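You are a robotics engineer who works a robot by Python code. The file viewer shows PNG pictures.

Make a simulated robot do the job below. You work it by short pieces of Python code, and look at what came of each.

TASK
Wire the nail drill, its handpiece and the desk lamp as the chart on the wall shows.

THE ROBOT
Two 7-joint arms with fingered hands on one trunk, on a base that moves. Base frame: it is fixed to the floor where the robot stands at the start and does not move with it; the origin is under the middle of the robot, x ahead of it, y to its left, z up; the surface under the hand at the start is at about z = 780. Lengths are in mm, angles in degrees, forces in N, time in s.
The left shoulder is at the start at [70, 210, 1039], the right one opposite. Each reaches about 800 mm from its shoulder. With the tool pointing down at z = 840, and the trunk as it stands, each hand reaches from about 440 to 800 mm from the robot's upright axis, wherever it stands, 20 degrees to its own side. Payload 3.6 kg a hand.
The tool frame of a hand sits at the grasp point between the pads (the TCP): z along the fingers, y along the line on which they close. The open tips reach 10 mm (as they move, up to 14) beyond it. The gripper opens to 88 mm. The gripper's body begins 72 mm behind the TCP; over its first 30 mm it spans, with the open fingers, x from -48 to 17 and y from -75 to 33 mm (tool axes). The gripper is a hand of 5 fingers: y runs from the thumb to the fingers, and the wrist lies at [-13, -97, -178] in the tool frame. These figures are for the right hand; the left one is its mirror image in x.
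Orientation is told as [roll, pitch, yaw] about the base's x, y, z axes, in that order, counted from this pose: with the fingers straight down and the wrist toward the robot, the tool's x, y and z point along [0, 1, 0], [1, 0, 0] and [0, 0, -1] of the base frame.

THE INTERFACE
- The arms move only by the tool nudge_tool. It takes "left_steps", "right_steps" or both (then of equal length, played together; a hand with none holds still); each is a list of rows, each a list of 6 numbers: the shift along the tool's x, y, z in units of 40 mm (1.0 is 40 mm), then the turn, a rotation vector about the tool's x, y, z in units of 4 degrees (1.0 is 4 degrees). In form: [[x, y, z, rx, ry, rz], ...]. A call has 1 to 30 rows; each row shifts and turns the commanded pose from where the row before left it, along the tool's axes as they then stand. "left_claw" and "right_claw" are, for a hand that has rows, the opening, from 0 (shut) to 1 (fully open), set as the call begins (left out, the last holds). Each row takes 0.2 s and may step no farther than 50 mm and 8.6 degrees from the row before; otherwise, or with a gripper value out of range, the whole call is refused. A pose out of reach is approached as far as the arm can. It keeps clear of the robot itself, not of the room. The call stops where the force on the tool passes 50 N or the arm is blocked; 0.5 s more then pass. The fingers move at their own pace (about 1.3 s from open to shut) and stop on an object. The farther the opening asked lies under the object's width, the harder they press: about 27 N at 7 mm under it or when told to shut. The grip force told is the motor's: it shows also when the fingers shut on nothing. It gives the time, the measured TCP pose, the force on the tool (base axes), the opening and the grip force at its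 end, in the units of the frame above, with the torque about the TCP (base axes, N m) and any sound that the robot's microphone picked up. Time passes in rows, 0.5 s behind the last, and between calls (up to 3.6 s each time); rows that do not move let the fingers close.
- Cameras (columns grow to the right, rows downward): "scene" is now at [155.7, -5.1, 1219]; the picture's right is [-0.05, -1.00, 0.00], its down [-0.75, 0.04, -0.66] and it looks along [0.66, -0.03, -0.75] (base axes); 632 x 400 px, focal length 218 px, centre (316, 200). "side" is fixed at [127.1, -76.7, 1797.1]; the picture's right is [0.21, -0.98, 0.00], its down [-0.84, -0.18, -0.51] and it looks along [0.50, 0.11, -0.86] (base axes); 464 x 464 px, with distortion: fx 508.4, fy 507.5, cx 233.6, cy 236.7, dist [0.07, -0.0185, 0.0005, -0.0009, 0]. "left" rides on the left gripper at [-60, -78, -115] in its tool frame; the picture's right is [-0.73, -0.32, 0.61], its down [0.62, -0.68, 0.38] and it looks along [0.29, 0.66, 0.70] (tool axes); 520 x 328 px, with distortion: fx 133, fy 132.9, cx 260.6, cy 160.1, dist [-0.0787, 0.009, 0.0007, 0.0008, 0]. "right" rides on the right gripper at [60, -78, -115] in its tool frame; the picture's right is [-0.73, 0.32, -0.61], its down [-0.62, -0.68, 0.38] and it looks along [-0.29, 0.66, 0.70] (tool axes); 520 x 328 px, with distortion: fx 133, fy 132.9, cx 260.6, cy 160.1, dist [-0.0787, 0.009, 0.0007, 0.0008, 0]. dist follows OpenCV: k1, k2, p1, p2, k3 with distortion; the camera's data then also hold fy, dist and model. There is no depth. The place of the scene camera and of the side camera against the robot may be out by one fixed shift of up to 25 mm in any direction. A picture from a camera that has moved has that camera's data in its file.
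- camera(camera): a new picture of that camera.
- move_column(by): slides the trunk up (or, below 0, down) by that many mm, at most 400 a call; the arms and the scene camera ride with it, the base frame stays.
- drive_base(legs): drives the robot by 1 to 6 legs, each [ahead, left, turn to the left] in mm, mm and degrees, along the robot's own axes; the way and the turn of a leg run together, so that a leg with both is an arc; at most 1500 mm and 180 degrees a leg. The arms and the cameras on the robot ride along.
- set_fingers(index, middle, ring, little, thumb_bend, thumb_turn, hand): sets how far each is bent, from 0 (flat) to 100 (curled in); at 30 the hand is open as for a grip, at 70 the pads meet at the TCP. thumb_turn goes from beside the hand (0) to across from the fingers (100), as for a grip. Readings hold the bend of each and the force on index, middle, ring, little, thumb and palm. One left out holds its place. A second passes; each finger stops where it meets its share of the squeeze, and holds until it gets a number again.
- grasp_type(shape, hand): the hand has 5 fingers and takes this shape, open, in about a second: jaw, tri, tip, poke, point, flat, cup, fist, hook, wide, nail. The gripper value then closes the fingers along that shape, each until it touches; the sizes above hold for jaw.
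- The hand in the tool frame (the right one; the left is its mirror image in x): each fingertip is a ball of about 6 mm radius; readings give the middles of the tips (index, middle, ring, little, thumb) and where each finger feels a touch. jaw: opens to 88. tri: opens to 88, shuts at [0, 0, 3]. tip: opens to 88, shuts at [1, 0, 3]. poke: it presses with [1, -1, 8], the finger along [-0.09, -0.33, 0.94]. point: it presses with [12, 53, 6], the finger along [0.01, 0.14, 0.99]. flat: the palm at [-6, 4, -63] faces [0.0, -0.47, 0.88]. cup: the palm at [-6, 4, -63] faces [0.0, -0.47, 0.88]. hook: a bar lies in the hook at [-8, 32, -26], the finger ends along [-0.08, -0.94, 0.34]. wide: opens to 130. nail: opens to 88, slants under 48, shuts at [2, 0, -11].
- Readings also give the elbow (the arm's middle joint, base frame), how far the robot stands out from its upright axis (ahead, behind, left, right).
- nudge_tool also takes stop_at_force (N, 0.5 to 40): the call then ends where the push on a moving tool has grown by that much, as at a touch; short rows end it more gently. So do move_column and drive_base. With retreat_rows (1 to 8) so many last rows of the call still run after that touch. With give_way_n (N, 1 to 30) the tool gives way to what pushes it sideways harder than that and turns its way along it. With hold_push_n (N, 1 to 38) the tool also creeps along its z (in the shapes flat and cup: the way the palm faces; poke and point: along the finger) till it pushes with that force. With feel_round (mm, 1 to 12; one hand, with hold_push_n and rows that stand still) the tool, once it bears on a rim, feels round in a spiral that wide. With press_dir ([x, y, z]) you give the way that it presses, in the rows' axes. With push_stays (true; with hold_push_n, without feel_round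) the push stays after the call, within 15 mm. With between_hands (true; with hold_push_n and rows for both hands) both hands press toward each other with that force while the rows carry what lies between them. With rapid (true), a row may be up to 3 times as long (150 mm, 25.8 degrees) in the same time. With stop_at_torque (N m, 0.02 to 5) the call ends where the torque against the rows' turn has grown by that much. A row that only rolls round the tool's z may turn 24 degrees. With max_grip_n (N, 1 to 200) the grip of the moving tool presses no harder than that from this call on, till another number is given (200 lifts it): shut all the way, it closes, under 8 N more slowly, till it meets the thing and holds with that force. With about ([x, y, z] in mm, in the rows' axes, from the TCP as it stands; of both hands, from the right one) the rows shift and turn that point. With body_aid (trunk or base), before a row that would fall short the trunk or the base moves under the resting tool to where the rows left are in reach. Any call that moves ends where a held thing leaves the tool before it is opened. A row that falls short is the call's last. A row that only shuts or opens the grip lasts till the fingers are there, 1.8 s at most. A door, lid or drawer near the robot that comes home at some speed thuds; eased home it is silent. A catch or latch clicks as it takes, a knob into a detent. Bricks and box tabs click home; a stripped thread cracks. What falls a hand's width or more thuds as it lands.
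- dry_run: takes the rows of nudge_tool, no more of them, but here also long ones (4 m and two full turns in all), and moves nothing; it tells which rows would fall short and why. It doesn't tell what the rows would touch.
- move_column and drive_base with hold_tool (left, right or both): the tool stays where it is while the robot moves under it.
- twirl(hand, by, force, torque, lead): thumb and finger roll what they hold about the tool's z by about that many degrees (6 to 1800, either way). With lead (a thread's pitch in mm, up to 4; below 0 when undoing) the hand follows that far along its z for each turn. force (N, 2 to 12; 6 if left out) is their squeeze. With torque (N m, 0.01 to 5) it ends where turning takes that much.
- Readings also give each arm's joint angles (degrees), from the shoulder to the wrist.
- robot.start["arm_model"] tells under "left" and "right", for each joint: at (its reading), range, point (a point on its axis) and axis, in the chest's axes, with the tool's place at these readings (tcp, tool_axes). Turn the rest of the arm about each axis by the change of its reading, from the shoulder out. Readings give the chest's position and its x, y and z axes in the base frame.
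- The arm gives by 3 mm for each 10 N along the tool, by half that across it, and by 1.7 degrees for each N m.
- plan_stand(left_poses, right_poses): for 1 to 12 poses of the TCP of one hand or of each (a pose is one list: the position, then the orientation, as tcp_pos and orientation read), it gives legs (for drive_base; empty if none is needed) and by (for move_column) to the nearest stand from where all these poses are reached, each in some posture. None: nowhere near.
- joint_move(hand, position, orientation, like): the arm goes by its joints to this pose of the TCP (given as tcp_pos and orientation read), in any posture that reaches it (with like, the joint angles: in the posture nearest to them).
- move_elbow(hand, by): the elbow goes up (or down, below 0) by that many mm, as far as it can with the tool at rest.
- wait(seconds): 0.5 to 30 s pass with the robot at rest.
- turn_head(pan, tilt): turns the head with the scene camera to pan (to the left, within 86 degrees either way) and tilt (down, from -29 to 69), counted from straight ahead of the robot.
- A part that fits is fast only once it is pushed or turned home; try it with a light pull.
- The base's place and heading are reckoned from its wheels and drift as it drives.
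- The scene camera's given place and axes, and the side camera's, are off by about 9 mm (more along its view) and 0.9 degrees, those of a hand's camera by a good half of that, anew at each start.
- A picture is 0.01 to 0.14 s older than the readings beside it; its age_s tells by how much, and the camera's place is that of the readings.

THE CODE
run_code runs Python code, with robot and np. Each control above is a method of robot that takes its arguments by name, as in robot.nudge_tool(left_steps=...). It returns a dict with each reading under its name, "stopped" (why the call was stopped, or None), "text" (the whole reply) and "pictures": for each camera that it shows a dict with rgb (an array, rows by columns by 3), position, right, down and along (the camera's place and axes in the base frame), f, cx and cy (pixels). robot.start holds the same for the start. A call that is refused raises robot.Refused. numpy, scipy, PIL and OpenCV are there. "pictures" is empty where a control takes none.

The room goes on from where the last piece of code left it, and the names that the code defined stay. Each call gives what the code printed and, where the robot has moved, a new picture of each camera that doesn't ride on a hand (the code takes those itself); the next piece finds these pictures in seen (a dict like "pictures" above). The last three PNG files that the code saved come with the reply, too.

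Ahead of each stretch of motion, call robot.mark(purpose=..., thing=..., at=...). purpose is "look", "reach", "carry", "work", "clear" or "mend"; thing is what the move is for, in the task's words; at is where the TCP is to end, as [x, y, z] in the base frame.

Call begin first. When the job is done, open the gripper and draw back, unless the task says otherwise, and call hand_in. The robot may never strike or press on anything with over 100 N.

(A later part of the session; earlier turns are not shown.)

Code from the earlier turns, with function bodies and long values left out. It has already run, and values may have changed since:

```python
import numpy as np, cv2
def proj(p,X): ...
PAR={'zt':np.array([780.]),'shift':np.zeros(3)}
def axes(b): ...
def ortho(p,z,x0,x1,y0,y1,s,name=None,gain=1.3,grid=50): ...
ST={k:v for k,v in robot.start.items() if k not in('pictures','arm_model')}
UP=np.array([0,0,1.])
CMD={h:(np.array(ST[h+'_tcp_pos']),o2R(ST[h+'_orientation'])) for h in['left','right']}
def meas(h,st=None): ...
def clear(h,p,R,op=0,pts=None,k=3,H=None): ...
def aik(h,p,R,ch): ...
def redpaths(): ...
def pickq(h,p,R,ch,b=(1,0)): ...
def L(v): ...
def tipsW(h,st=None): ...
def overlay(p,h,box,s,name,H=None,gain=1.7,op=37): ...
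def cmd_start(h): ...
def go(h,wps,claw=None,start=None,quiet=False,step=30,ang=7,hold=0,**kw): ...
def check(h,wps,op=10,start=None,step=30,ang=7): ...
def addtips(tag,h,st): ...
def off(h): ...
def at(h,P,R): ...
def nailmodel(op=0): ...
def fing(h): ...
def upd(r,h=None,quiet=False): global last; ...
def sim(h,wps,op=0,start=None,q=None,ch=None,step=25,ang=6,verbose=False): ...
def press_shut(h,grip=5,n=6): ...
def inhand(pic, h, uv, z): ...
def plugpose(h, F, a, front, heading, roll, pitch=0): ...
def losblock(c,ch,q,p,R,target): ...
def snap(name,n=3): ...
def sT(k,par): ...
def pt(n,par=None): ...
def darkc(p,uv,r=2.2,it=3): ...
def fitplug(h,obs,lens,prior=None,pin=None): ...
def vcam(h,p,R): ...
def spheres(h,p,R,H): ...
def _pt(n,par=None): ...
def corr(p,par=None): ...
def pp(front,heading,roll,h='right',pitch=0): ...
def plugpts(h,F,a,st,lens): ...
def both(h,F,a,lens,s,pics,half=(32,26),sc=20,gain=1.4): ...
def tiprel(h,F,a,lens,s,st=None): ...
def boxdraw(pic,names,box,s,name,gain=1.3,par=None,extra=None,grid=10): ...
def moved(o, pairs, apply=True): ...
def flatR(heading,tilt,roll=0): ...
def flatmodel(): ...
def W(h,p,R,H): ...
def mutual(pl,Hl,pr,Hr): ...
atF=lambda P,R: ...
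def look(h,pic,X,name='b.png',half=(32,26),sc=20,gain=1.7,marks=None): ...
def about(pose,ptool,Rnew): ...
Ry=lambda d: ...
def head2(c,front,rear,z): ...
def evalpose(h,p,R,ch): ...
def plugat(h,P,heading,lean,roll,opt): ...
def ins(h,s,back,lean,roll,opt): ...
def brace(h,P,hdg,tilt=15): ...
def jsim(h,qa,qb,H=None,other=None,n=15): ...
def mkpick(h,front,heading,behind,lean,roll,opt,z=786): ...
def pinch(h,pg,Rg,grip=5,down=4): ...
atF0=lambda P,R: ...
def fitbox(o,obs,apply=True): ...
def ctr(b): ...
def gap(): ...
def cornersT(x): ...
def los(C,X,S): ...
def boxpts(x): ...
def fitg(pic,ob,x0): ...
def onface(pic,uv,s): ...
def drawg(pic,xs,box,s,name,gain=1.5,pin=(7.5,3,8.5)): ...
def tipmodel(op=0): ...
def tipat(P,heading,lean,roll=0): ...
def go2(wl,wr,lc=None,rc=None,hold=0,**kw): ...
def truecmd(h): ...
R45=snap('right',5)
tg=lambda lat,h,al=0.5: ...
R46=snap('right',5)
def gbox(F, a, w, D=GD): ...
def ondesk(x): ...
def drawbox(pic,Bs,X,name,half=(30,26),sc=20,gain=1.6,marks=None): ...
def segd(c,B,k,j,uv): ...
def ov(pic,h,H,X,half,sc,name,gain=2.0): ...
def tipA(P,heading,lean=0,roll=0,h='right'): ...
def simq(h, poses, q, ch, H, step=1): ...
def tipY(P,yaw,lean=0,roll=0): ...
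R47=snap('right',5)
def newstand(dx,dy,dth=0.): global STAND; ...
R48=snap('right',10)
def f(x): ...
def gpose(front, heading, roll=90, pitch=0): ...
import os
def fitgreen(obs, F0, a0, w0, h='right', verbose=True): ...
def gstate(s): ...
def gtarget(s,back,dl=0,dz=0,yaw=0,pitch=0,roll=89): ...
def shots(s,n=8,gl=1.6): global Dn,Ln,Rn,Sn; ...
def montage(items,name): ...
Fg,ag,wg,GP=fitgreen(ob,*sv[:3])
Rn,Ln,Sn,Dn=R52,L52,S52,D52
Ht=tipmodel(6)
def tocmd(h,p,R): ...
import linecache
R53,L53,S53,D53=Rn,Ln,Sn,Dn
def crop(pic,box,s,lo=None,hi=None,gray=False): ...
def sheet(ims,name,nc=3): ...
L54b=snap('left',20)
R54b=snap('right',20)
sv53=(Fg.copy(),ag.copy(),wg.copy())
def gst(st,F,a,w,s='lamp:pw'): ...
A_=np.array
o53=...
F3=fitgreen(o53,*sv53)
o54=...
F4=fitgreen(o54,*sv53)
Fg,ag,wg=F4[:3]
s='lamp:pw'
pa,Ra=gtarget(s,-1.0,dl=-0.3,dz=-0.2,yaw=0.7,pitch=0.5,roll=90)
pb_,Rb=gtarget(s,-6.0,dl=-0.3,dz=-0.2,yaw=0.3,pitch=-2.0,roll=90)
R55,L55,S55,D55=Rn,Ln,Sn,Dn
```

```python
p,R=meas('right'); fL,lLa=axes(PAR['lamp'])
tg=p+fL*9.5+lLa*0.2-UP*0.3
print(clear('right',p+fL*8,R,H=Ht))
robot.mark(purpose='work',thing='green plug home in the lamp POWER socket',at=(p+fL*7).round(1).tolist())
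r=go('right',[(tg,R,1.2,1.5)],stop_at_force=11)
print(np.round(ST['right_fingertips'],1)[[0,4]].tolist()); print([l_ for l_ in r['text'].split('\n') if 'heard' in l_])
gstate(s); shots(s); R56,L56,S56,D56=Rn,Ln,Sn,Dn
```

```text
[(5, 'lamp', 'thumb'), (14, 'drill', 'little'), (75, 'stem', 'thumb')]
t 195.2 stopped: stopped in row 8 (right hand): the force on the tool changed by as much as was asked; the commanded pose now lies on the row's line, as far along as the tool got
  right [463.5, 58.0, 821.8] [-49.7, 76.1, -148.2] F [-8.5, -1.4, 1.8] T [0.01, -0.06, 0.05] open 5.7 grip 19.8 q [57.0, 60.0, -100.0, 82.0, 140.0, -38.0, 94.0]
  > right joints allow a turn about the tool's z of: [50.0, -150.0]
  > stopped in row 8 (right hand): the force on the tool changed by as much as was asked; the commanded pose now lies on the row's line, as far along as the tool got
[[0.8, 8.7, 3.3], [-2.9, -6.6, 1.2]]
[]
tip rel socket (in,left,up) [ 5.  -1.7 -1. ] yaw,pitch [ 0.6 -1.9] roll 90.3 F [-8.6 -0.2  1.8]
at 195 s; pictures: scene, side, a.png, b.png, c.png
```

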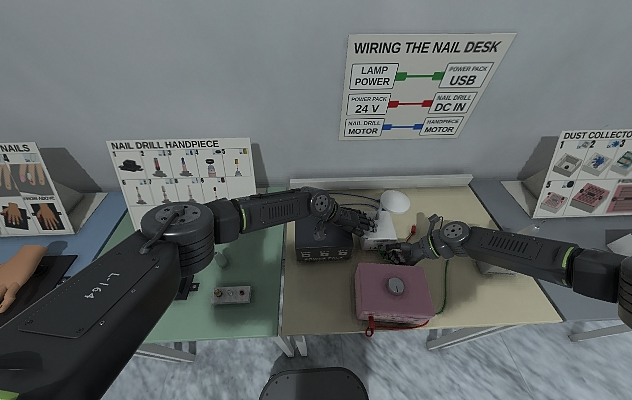

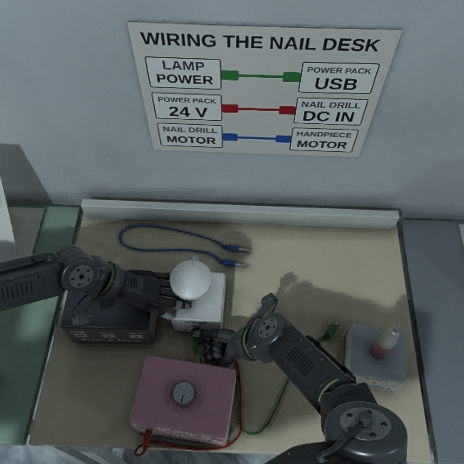

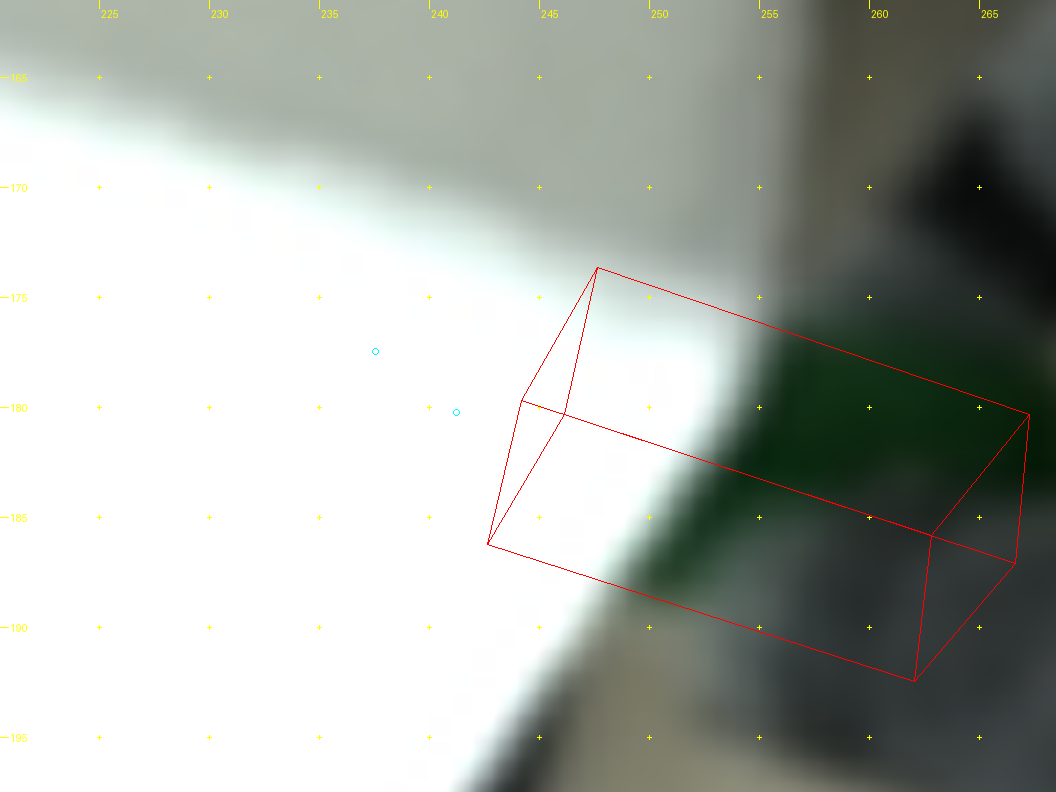

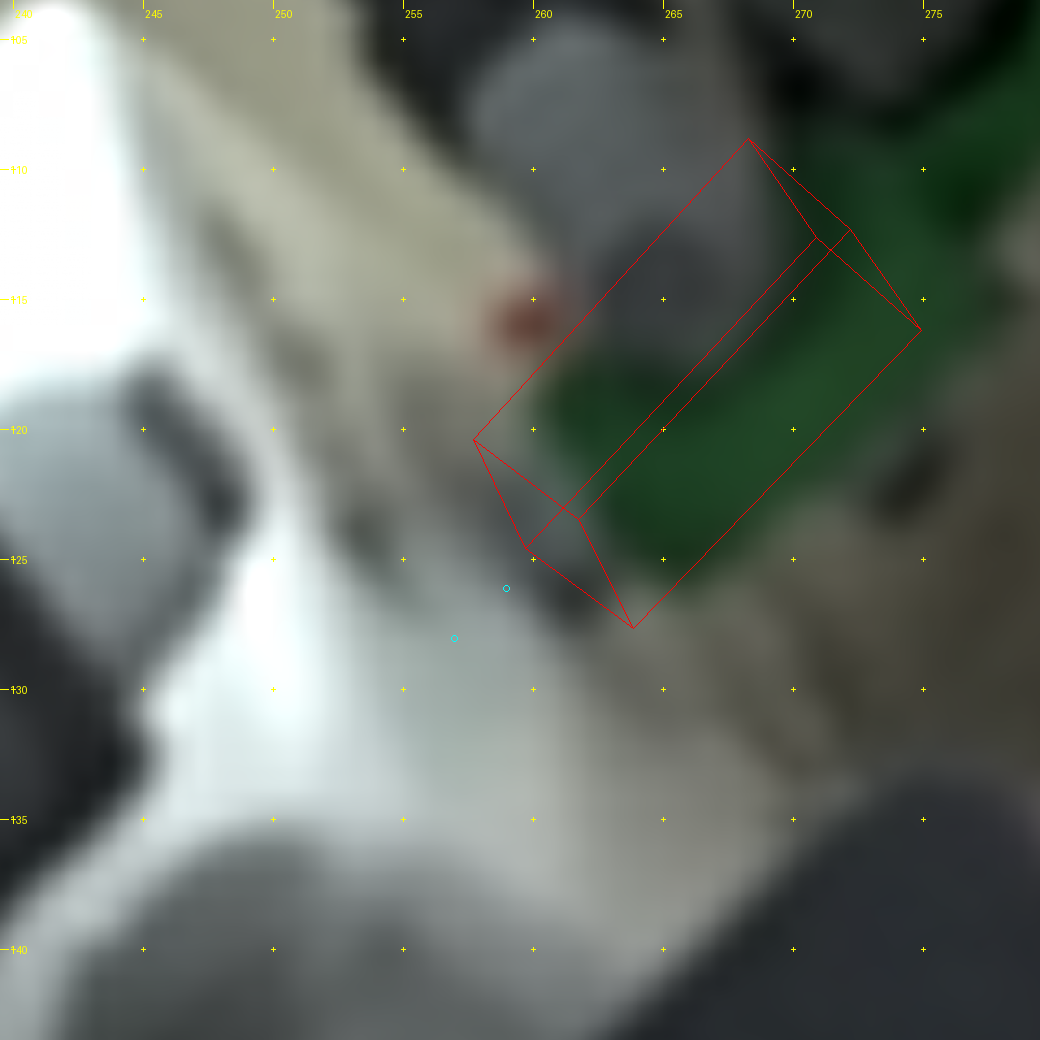

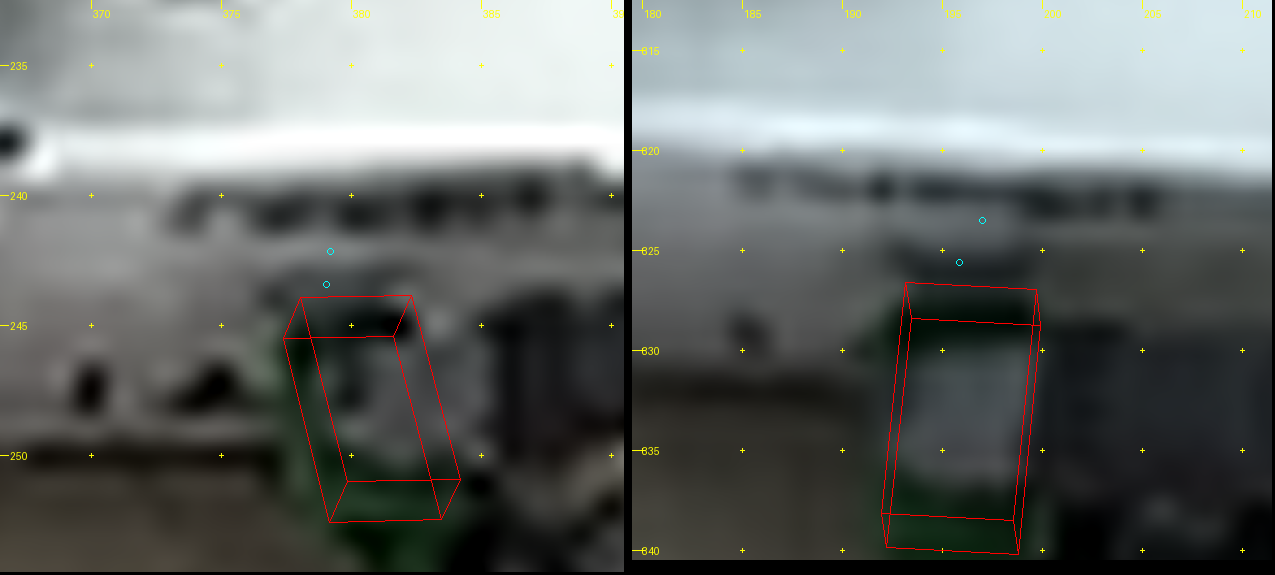

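```python
nm=sorted([k for k in globals() if k[0]=='R' and k[1:].isdigit() and isinstance(globals()[k],dict) and 'st' in globals()[k]],key=lambda k:int(k[1:]))
for k in nm:
    st=globals()[k]['st']; print(k,round(st.get('time',st.get('t',0)),1),np.round(meas('right',st)[0],1),np.round(st['right_contact_force'],1),np.round(st['right_fingertips'],1)[[0,4]].tolist())
```

```text
R3 11.4 [521.1 -35.3 860. ] [-0.2 -0.3  0.3] [[6.5, 19.3, 3.4], [-0.3, -19.8, 2.2]]
R4 12.5 [519.6 -27.3 809. ] [ 0.2 -1.  -0.4] [[7.1, 17.8, 2.9], [0.2, -19.2, 1.4]]
R5 16.9 [517.7 -23.5 792. ] [-0.7 -0.3  1. ] [[7.4, 10.0, 3.6], [3.3, -9.0, 2.0]]
R6 18.2 [519.3 -24.9 807.2] [0.6 0.1 0.1] [[7.2, 4.0, 2.9], [-0.1, 0.0, 1.6]]
R7 22.6 [517.  -35.9 820.9] [ 0.3  1.  -0.7] [[1.4, 16.4, -11.2], [1.7, -17.5, -11.8]]
R8 23.9 [511.2 -63.6 782.1] [ 0.5 -0.4  1.9] [[1.4, 16.4, -11.2], [1.7, -17.5, -11.8]]
R9 27.0 [509.9 -72.  774.7] [-0.1 -0.3  3. ] [[1.7, 17.6, -11.0], [1.7, -17.5, -11.8]]
R10 29.0 [509.8 -71.9 774.4] [ 0.  -0.6  5. ] [[3.9, 9.4, -11.5], [2.3, -11.7, -12.7]]
R11 30.2 [510.6 -71.5 798.7] [ 0.1  0.7 -0.8] [[3.9, 9.4, -11.5], [2.3, -11.7, -12.7]]
R12 37.6 [521.7 -34.3 797.1] [ 0.  -0.6  0.1] [[2.1, 17.6, -9.3], [1.8, -17.7, -11.2]]
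R13 39.3 [462.1 -18.7 784.8] [ 0.2 -0.1 -0.3] [[2.1, 17.6, -9.3], [1.8, -17.7, -11.2]]
R14 43.9 [460.9 -17.9 779.8] [ 0.2 -0.1  2.4] [[2.5, 8.3, -9.7], [2.6, -12.9, -12.1]]
R15 45.8 [463.5 -48.6 828. ] [0.  0.3 0.1] [[2.9, 6.2, -10.4], [0.2, -13.8, -12.1]]
R16 50.9 [465.4 -51.8 774.9] [-0.8  0.1  0.5] [[1.4, 14.9, -9.1], [2.3, -16.1, -11.1]]
R17 53.9 [459.4 -51.2 775.7] [-1.6 -0.1  4.1] [[2.9, 8.9, -10.8], [2.6, -11.8, -11.4]]
R18 55.3 [460.  -50.9 798.4] [-0.2 -0.2  0.3] [[2.9, 8.9, -10.8], [1.9, -11.1, -12.4]]
R19 59.9 [301.3 -66.6 883.5] [0.5 0.  0. ] [[7.9, 7.0, -11.2], [2.6, -12.8, -10.8]]
R20 64.7 [224.1  80.5 857.3] [ 0.8 -0.7 -0.7] [[3.3, 9.5, -11.3], [3.5, -11.8, -12.4]]
R22 73.3 [250.5  97.  811.2] [ 0.2  0.8 -0.4] [[3.1, 9.1, -10.4], [2.9, -12.4, -11.2]]
R23 75.8 [259.9  97.4 812.7] [-0.7  0.1  0.2] [[3.1, 9.1, -10.4], [1.6, -11.8, -10.8]]
R24 77.6 [260.6  99.  811.6] [-2.3 -0.3  0. ] [[3.1, 9.1, -10.4], [1.6, -11.8, -10.8]]
R25 80.6 [270.  101.5 812.6] [-2.6  0.9 -0.4] [[2.8, 7.2, -10.1], [1.5, -10.9, -11.9]]
R26 80.6 [270.  101.5 812.6] [-2.6  0.9 -0.4] [[2.8, 7.2, -10.1], [1.5, -10.9, -11.9]]
R29 89.5 [276.9 104.8 812.6] [-8.6 -2.7 -1.3] [[2.9, 8.6, -10.1], [-2.0, -9.8, -12.7]]
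R34 99.1 [265.1 -68.6 889. ] [ 0.1 -0.1  0.4] [[2.1, 17.0, -10.7], [2.3, -17.8, -11.7]]
R35 102.7 [ 354.5 -185.6  879.8] [ 0.1 -0.2 -0.7] [[2.1, 17.0, -10.7], [2.3, -17.8, -11.7]]
R36 104.8 [ 361.3 -169.6  798. ] [-0.6 -0.6  0.3] [[2.6, 17.0, -10.5], [1.6, -16.7, -12.0]]
R37 109.9 [ 360.3 -170.9  774.3] [-0.6  1.5  3.3] [[3.0, 9.2, -10.8], [2.9, -12.0, -12.0]]
R38 115.9 [576.2 -62.  786.6] [ 0.4  0.  -0.3] [[3.0, 9.2, -10.8], [3.5, -13.8, -11.9]]
R39 117.9 [578.3 -64.  777.9] [ 0.9 -1.7  2.1] [[3.0, 9.2, -10.8], [1.8, -11.7, -11.7]]
R40 122.0 [ 562.5 -175.6  836.9] [0.5 1.2 0.2] [[2.2, 16.6, -11.0], [1.5, -17.1, -11.7]]
R43 132.8 [ 564.2 -176.6  835.3] [ 0.1  0.5 -0.3] [[2.2, 16.6, -11.0], [1.5, -17.1, -11.7]]
R45 144.6 [ 546.3 -166.7  810.5] [ 0.7  0.  -0.7] [[0.7, 20.6, 3.4], [0.1, -20.3, 2.5]]
R46 148.2 [ 554.3 -155.2  795.6] [0.4 0.2 0.2] [[0.7, 20.6, 3.4], [0.1, -20.3, 2.5]]
R47 156.8 [ 558.  -150.2  916. ] [ 0.   0.1 -0.1] [[0.7, 20.6, 3.4], [0.1, -20.3, 2.5]]
R48 162.8 [ 555.9 -160.   820.5] [-0.4 -0.9 -0.2] [[0.0, 16.5, 3.0], [-0.3, -18.3, 2.0]]
R49 169.0 [ 552.2 -159.   789.6] [1.4 1.6 3. ] [[1.4, 8.7, 3.1], [-1.0, -9.4, 1.8]]
R50 176.6 [457.1  22.5 833.8] [ 0.2  0.3 -0.3] [[2.5, 8.7, 2.8], [0.7, -7.2, 1.5]]
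R51 185.8 [459.7  57.5 820.6] [-3.7 -1.  -1.2] [[0.6, 9.7, 2.6], [-0.7, -7.7, 1.8]]
R52 187.6 [457.   59.7 824.2] [ 0.7  0.4 -1. ] [[0.7, 7.8, 4.0], [0.2, -8.0, 2.2]]
R53 188.7 [456.1  58.5 821.4] [0.7 0.3 1.1] [[0.7, 7.8, 4.0], [0.2, -8.0, 2.2]]
R54 190.6 [458.9  58.6 820.6] [-2.  -0.1  1.6] [[0.7, 7.8, 4.0], [-0.9, -8.2, 1.4]]
R55 192.9 [460.9  58.7 823.2] [-3.8 -0.8  1.5] [[0.8, 8.7, 3.3], [-1.5, -7.0, 1.8]]
R56 195.2 [463.5  58.  821.8] [-8.5 -1.4  1.8] [[0.8, 8.7, 3.3], [-2.9, -6.6, 1.2]]
at 195 s; pictures: none, as the robot has not moved
```

```python
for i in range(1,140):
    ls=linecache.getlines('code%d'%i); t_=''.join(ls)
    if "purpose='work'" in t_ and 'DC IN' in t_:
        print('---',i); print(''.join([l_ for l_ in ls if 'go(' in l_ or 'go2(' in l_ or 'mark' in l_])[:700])
ims=[]
for pic,X in ((R45,(553,-160,787)),(R46,(553,-160,787)),(R48,(553,-160,787)),(R47,(553,-160,787))):
    u=proj(corr(pic),[np.array(X,float)])[0].astype(int); ims.append(crop(pic,(u[0]-22,u[1]-18,u[0]+22,u[1]+18),16))
sheet(ims,'a.png',2)
```

```text
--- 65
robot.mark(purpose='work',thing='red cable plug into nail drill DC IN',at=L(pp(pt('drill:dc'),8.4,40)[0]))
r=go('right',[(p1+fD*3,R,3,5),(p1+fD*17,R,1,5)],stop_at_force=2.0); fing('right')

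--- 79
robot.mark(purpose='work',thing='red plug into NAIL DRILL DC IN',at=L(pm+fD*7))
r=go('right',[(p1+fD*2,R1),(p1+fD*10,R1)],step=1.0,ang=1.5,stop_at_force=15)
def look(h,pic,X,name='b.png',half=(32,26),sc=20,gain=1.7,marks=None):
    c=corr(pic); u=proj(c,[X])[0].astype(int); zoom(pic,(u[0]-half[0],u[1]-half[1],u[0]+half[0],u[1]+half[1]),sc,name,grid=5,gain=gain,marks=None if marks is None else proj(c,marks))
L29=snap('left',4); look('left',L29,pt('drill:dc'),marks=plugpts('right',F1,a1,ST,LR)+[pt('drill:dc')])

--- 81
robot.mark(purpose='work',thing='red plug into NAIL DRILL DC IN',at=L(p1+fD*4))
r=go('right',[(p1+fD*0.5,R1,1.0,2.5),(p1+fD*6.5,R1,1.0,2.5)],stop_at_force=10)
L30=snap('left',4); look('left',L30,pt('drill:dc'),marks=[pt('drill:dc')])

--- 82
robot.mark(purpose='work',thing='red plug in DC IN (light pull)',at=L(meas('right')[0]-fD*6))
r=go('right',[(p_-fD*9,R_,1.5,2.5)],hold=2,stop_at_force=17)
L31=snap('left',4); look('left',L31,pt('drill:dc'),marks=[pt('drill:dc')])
at 195 s; pictures: a.png
```

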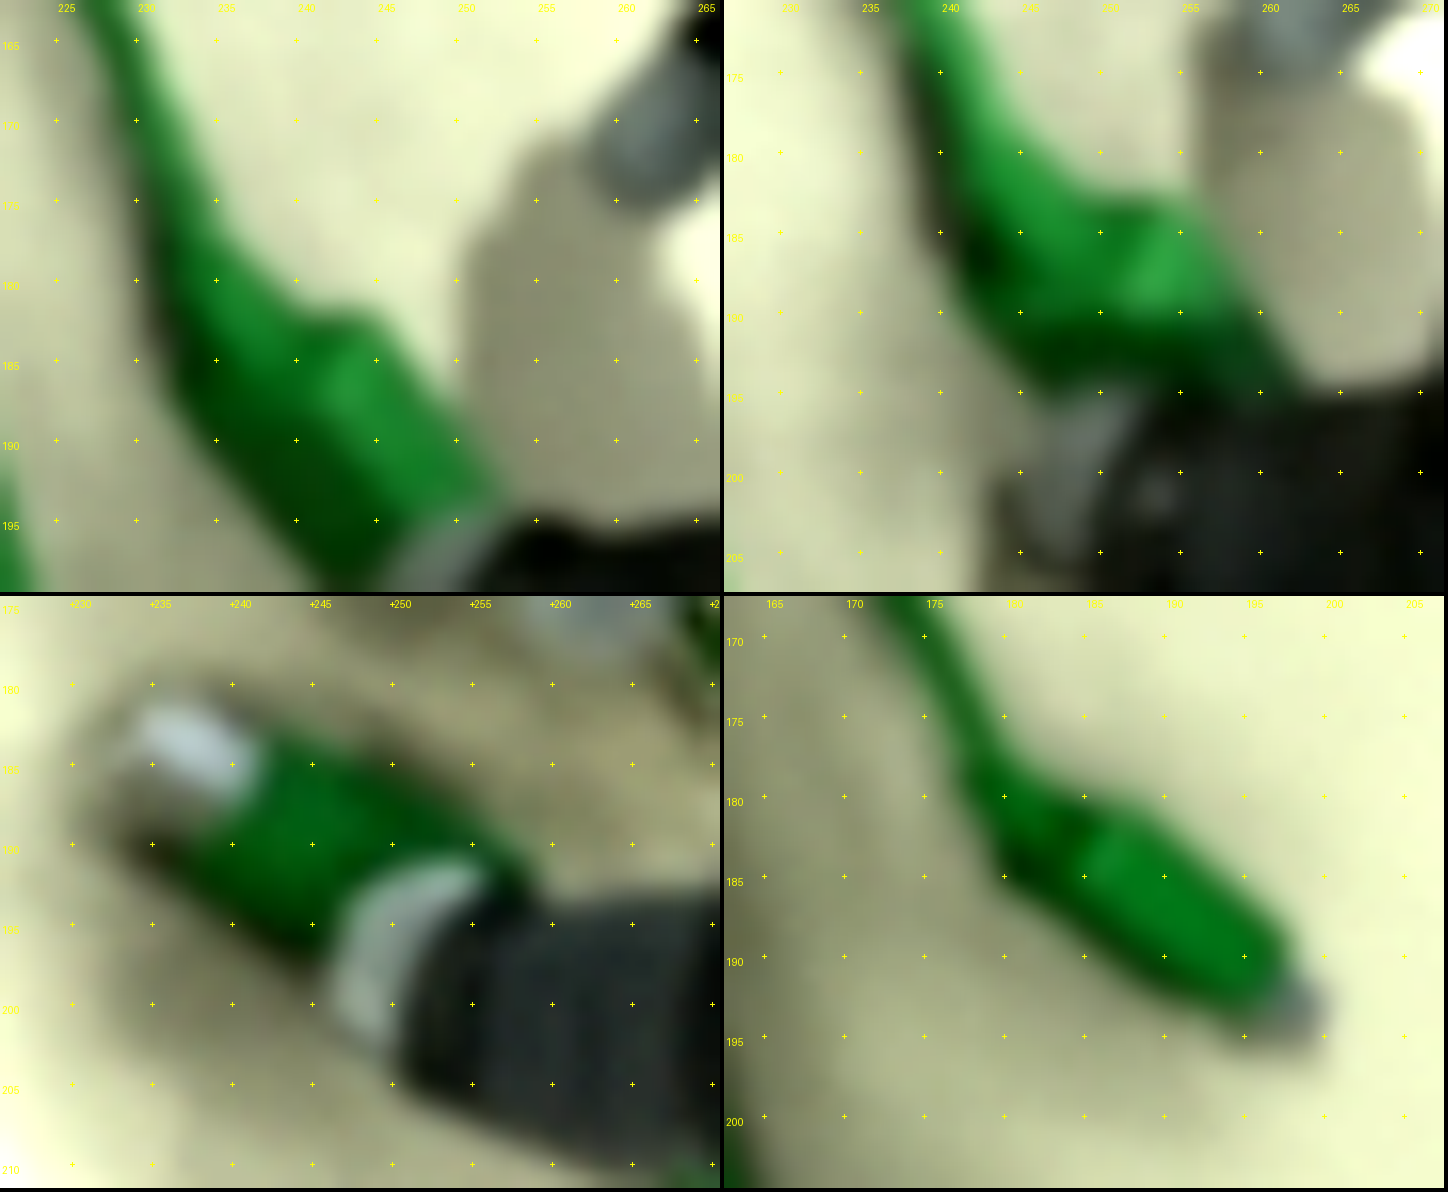

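```python
p,R=meas('right')
tg=p+fL*8+lLa*1.0+UP*1.2
robot.mark(purpose='work',thing='green plug home in the lamp POWER socket',at=(p+fL*6).round(1).tolist())
r=go('right',[(tg,R,1.0,1.5)],stop_at_force=11)
print(np.round(ST['right_fingertips'],1)[[0,4]].tolist()); print([l_ for l_ in r['text'].split('\n') if 'heard' in l_])
gstate(s); shots(s); R57,L57,S57,D57=Rn,Ln,Sn,Dn
sheet([crop(k,(250,104,284,134),18,10,140) for k in (L55,L56,L57)],'a.png',3); os.remove('b.png')
```

```text
t 197.2 stopped: None
  right [467.9, 60.3, 822.9] [-49.7, 76.0, -148.2] F [-13.4, -1.9, 2.2] T [0.02, -0.02, 0.06] open 5.1 grip 20.0 q [57.0, 60.0, -99.0, 81.0, 140.0, -39.0, 95.0]
  > right joints allow a turn about the tool's z of: [40.0, -150.0]
  > heard: snap
[[0.8, 8.7, 3.3], [-0.9, -7.7, 2.5]]
['heard: snap']
tip rel socket (in,left,up) [ 9.7 -0.   0.1] yaw,pitch [ 0.6 -2. ] roll 90.2 F [-13.5   0.    2.2]
at 197 s; pictures: scene, side, c.png, a.png
```

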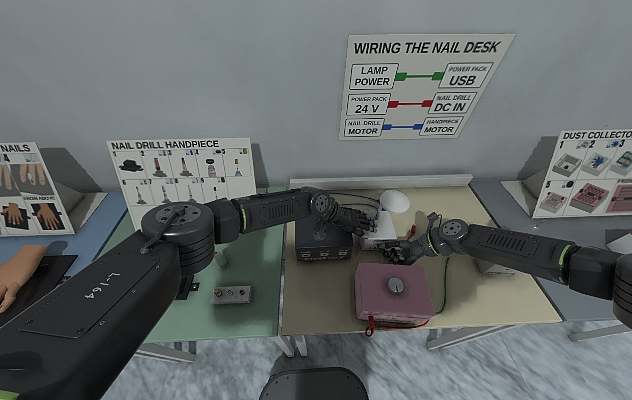

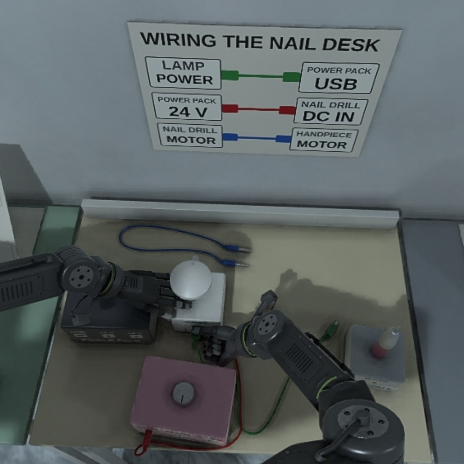

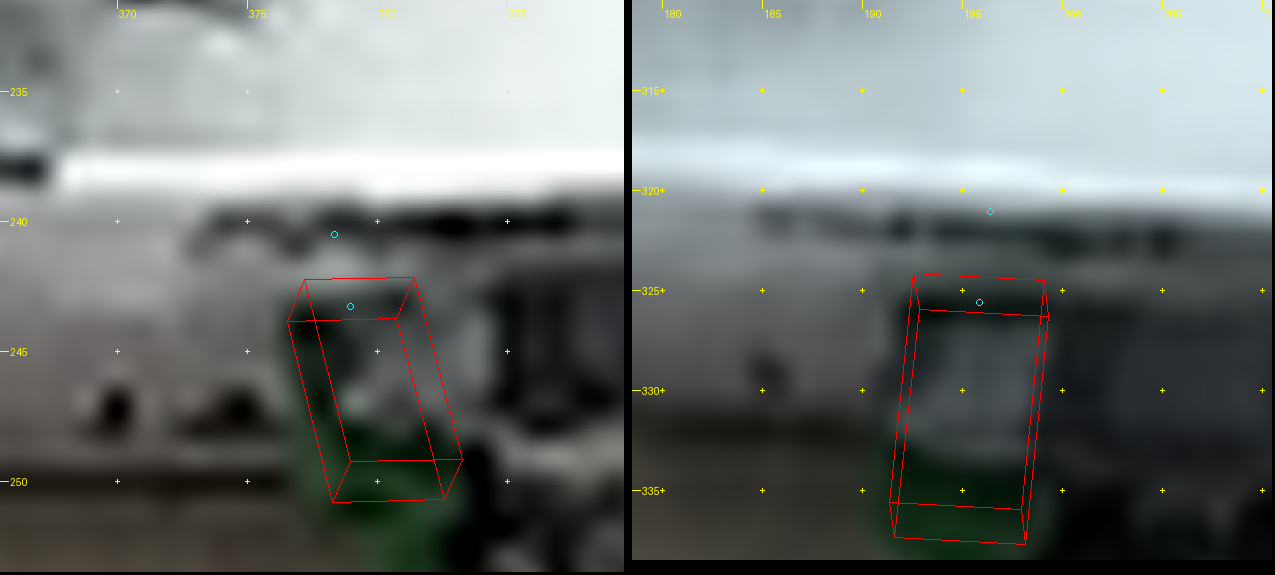

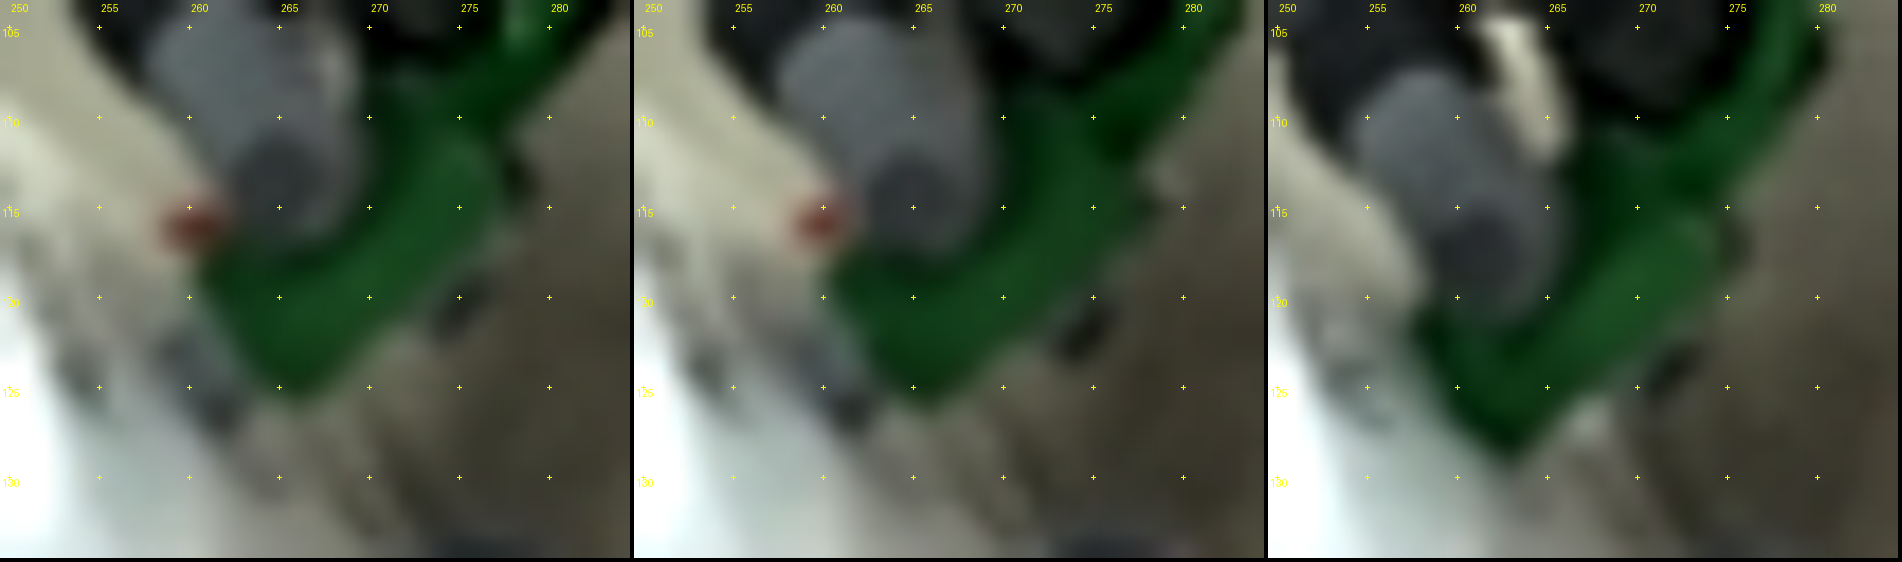

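```python
pc_,Rc_=CMD['right']; print(truecmd('right')-meas('right')[0])
robot.mark(purpose='work',thing='green plug in the lamp (light pull)',at=(meas('right')[0]-fL*3).round(1).tolist())
r=go('right',[(pc_-fL*9.5,Rc_,1.5,2.5)],hold=2,stop_at_force=17.5)
print(np.round(ST['right_fingertips'],1)[[0,4]].tolist()); gstate(s)
L58=snap('left',6); sheet([crop(k,(250,104,284,134),18,10,140) for k in (L57,L58)],'a.png',3)
```

```text
[ 5.09906118  0.9108897  -0.58605117]
t 199.5 stopped: None
  right [464.9, 60.1, 823.5] [-48.9, 76.3, -147.7] F [0.0, 1.3, 3.6] T [0.03, -0.14, 0.05] open 5.0 grip 19.7 q [57.0, 61.0, -99.0, 83.0, 139.0, -38.0, 95.0]
  > right joints allow a turn about the tool's z of: [50.0, -150.0]
[[1.5, 7.8, 2.8], [2.1, -9.1, 1.2]]
tip rel socket (in,left,up) [6.7 0.1 0.8] yaw,pitch [ 0.4 -1.6] roll 90.2 F [0.2 1.3 3.6]
at 200 s; pictures: scene, side, a.png
```

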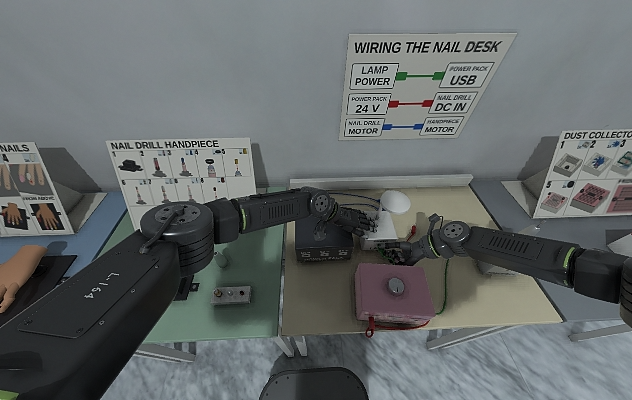

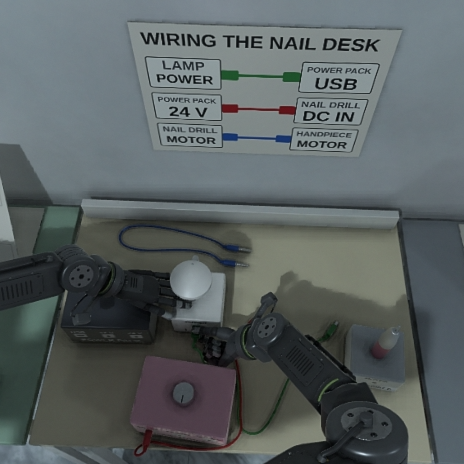

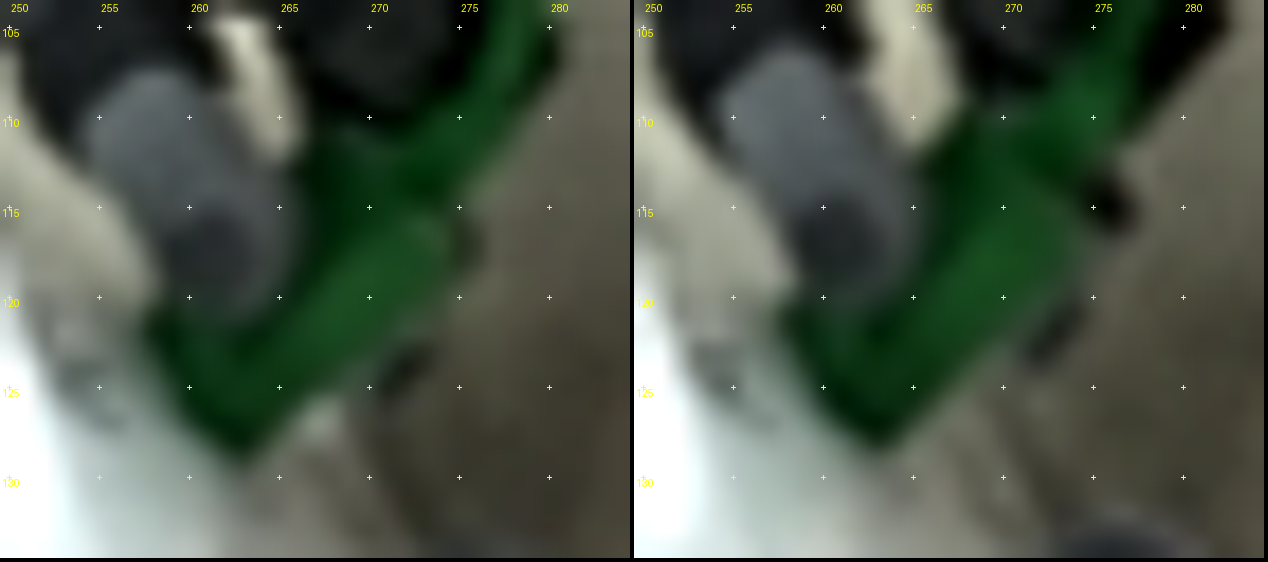

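```python
pc_,Rc_=CMD['right']
r=go('right',[(pc_-fL*3.0-UP*0.3,Rc_,1.0,2.5)],hold=2,stop_at_force=4)
print(np.round(ST['right_fingertips'],1)[[0,4]].tolist()); gstate(s)
L59=snap('left',6); sheet([crop(k,(250,104,284,134),18,10,140) for k in (L57,L58,L59)],'a.png',3)
D59=snap('side',8); S59=snap('scene',8); R59=snap('right',6)
montage([(D59,(120,270,360,463),4,1.4,0.8)],'b.png')
```

```text
t 201.4 stopped: stopped in row 6 (right hand): the force on the tool changed by as much as was asked; the commanded pose now lies on the row's line, as far along as the tool got
  right [463.8, 60.1, 824.8] [-48.6, 76.7, -147.7] F [0.8, 0.8, 1.9] T [0.03, -0.15, 0.01] open 5.0 grip 20.1 q [56.0, 61.0, -99.0, 84.0, 139.0, -37.0, 95.0]
  > right joints allow a turn about the tool's z of: [50.0, -150.0]
  > stopped in row 6 (right hand): the force on the tool changed by as much as was asked; the commanded pose now lies on the row's line, as far along as the tool got
[[1.5, 7.8, 2.8], [2.1, -9.1, 1.2]]
tip rel socket (in,left,up) [5.6 0.1 2.3] yaw,pitch [ 0.1 -1.3] roll 90.3 F [0.9 0.7 1.9]
at 201 s; pictures: scene, side, a.png, b.png
```

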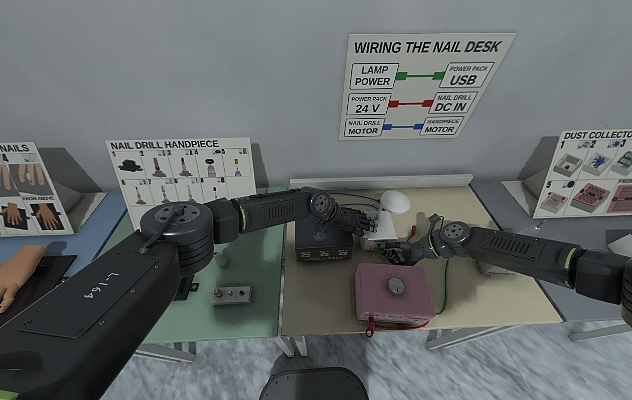

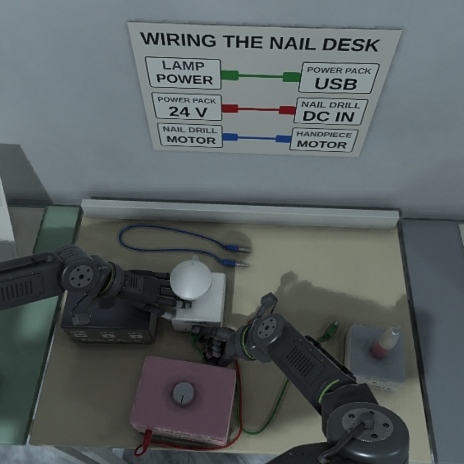

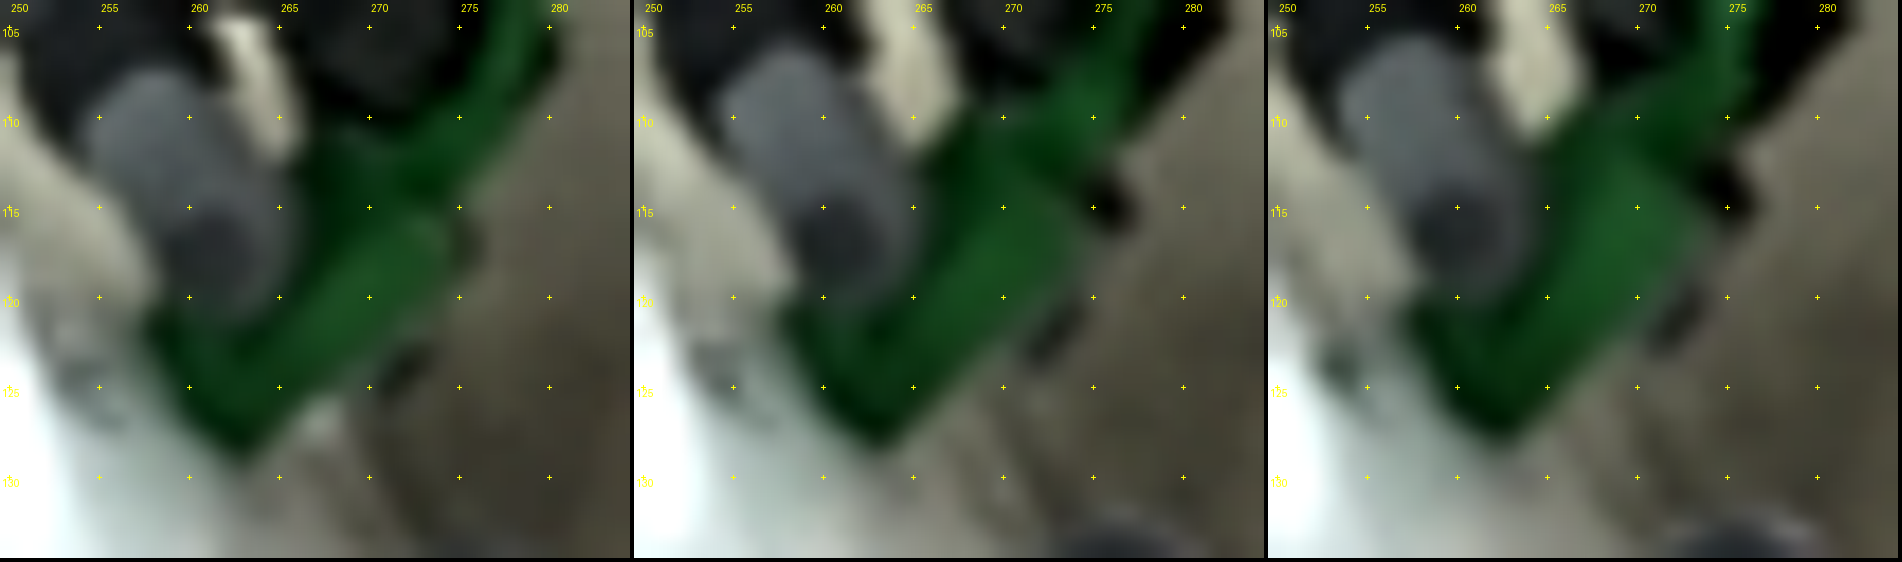

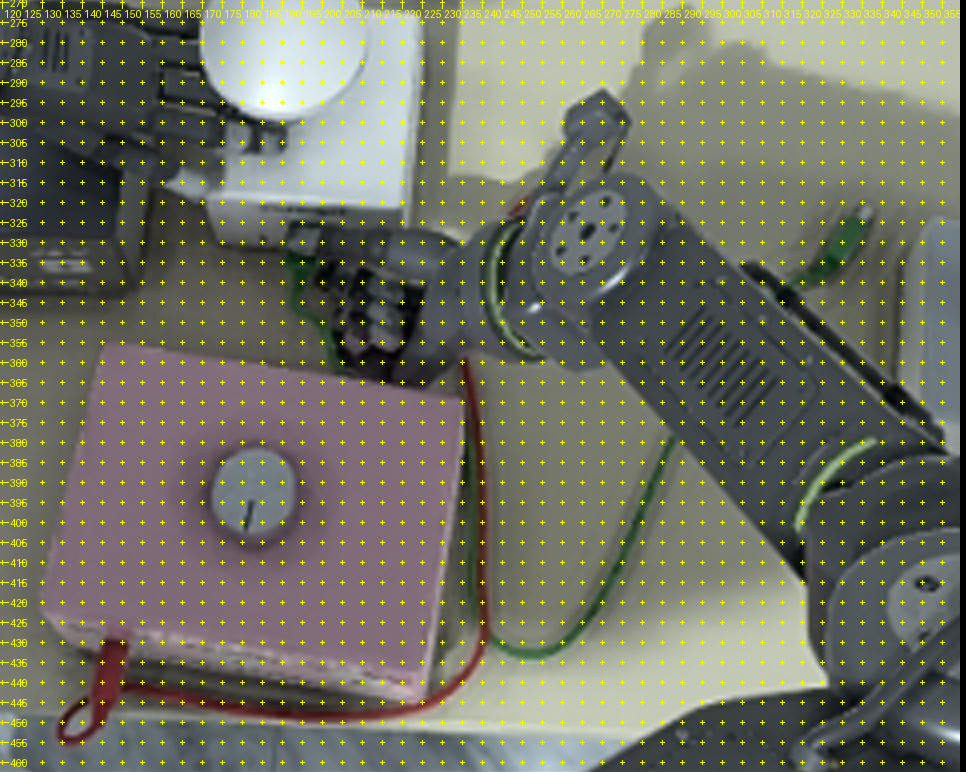

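```python
L59=snap('left',16); R59=snap('right',12)
sheet([crop(L59,(230,45,310,135),10,5,120),crop(R59,(240,150,340,240),10,5,140)],'a.png',2)
sheet([crop(S59,(360,230,450,290),12,5,160)],'b.png',1)
p,R=meas('right')
for op in (6,24,30):
    A,n=W('right',p,R,tipmodel(op)); i=(A[:,2]-A[:,3]).argmin(); print(op,n[i],(A[i,2]-A[i,3]).round(1),clear('right',p,R,H=tipmodel(op)))
print(R.round(2))
```

```text
6 index 789.5 [(8, 'drill', 'little'), (10, 'lamp', 'thumb'), (71, 'knob', 'little')]
24 index 776.6 [(8, 'drill', 'little'), (13, 'lamp', 'thumb'), (71, 'knob', 'little')]
30 index 771.3 [(8, 'drill', 'little'), (17, 'lamp', 'thumb'), (71, 'knob', 'little')]
[[ 0.97 -0.19  0.14]
 [-0.17 -0.12  0.98]
 [-0.17 -0.97 -0.15]]
at 201 s; pictures: b.png
```

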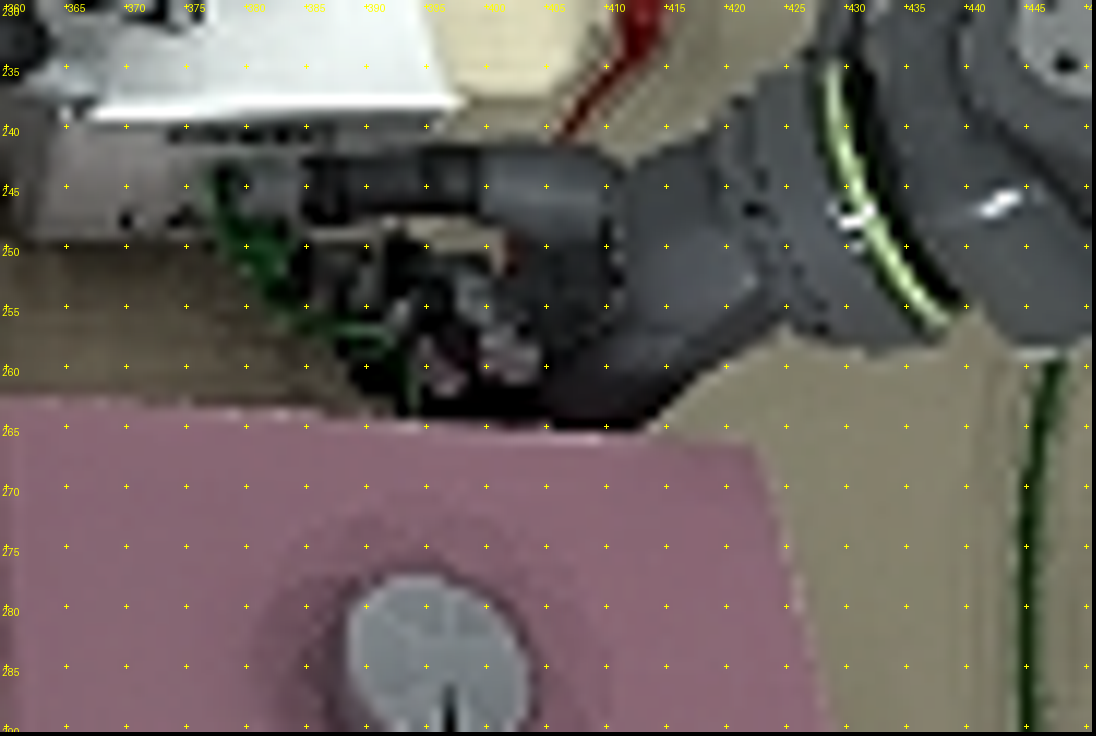

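```python
sheet([crop(L59,(230,45,310,135),10,5,120),crop(R59,(240,150,340,240),10,5,140)],'e.png',2)
```

```text
at 201 s; pictures: none, as the robot has not moved
```

```python
sheet([crop(L59,(230,45,310,135),10,5,120),crop(R59,(250,150,330,240),10,5,140)],'e.png',2)
```

```text
at 201 s; pictures: e.png
```

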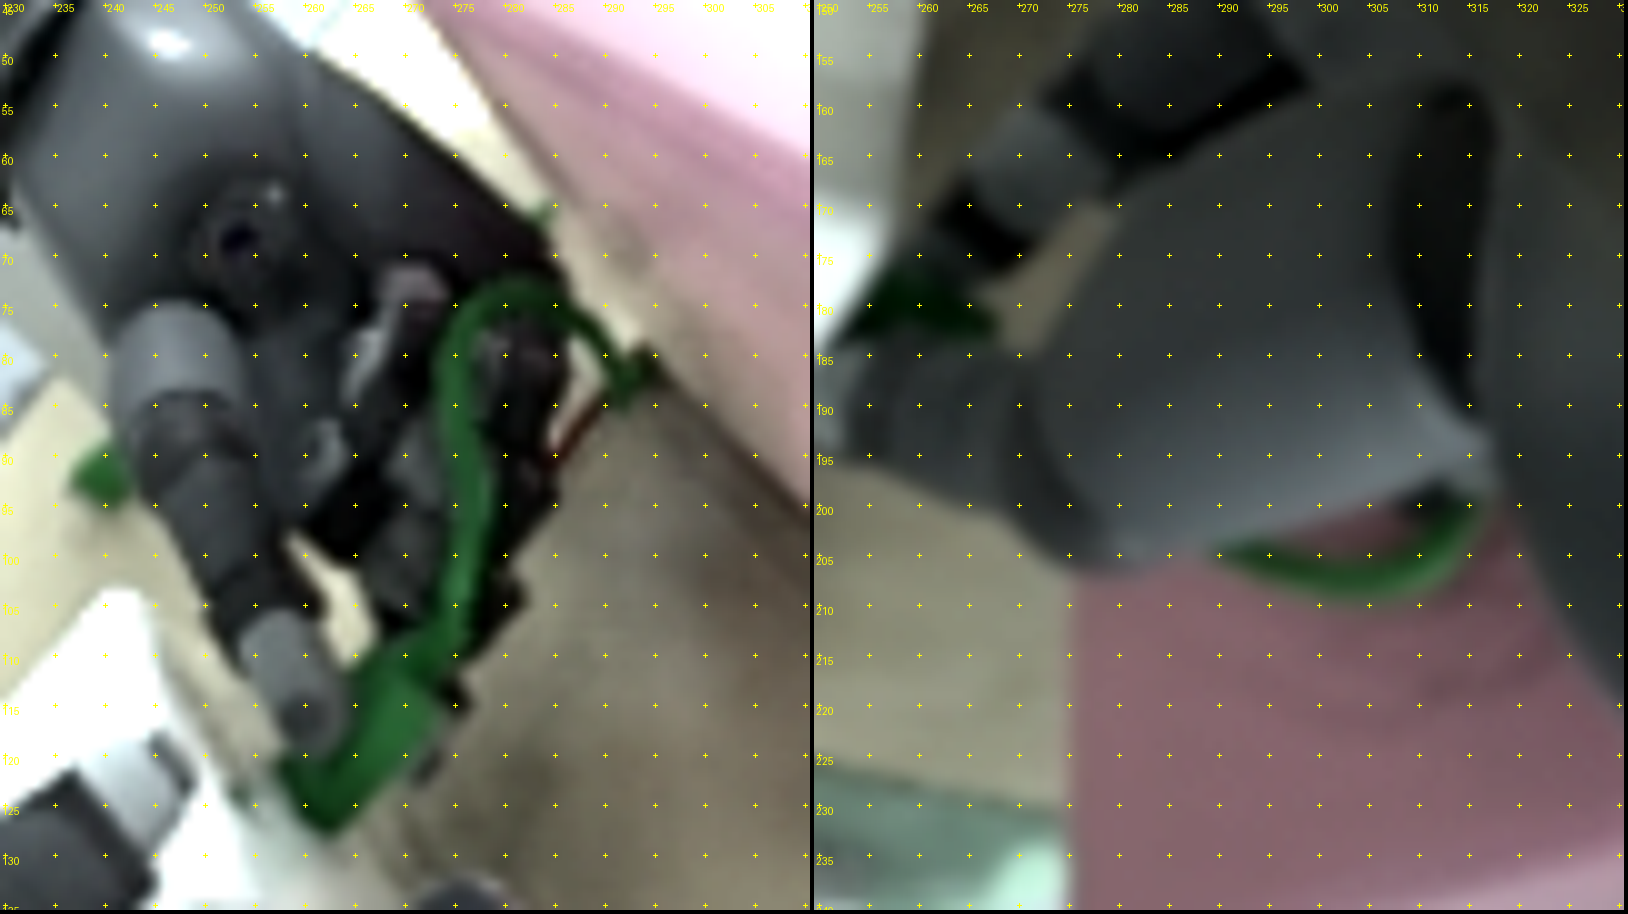

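```python
ortho(corr(D59),783,230,760,-330,380,2.2,'a.png',gain=1.5)
sheet([crop(S59,(402,215,424,243),24,20,220),crop(D59,(226,400,256,445),16,10,140)],'b.png',2)
X=np.array([575,-63,786.]); print(proj(corr(R59),[X]),proj(corr(L59),[X]),proj(corr(S59),[X]),proj(corr(D59),[X]))
u=proj(corr(R59),[X])[0].astype(int); crop(R59,(u[0]-35,max(u[1]-30,0),u[0]+35,u[1]+30),14).save('c.png')
```

```text
[[209.38822151 -37.24603446]] [[236.57188857 124.4551579 ]] [[413.31951129 229.17507624]] [[265.90971167 303.11630548]]
at 201 s; pictures: a.png, b.png
```

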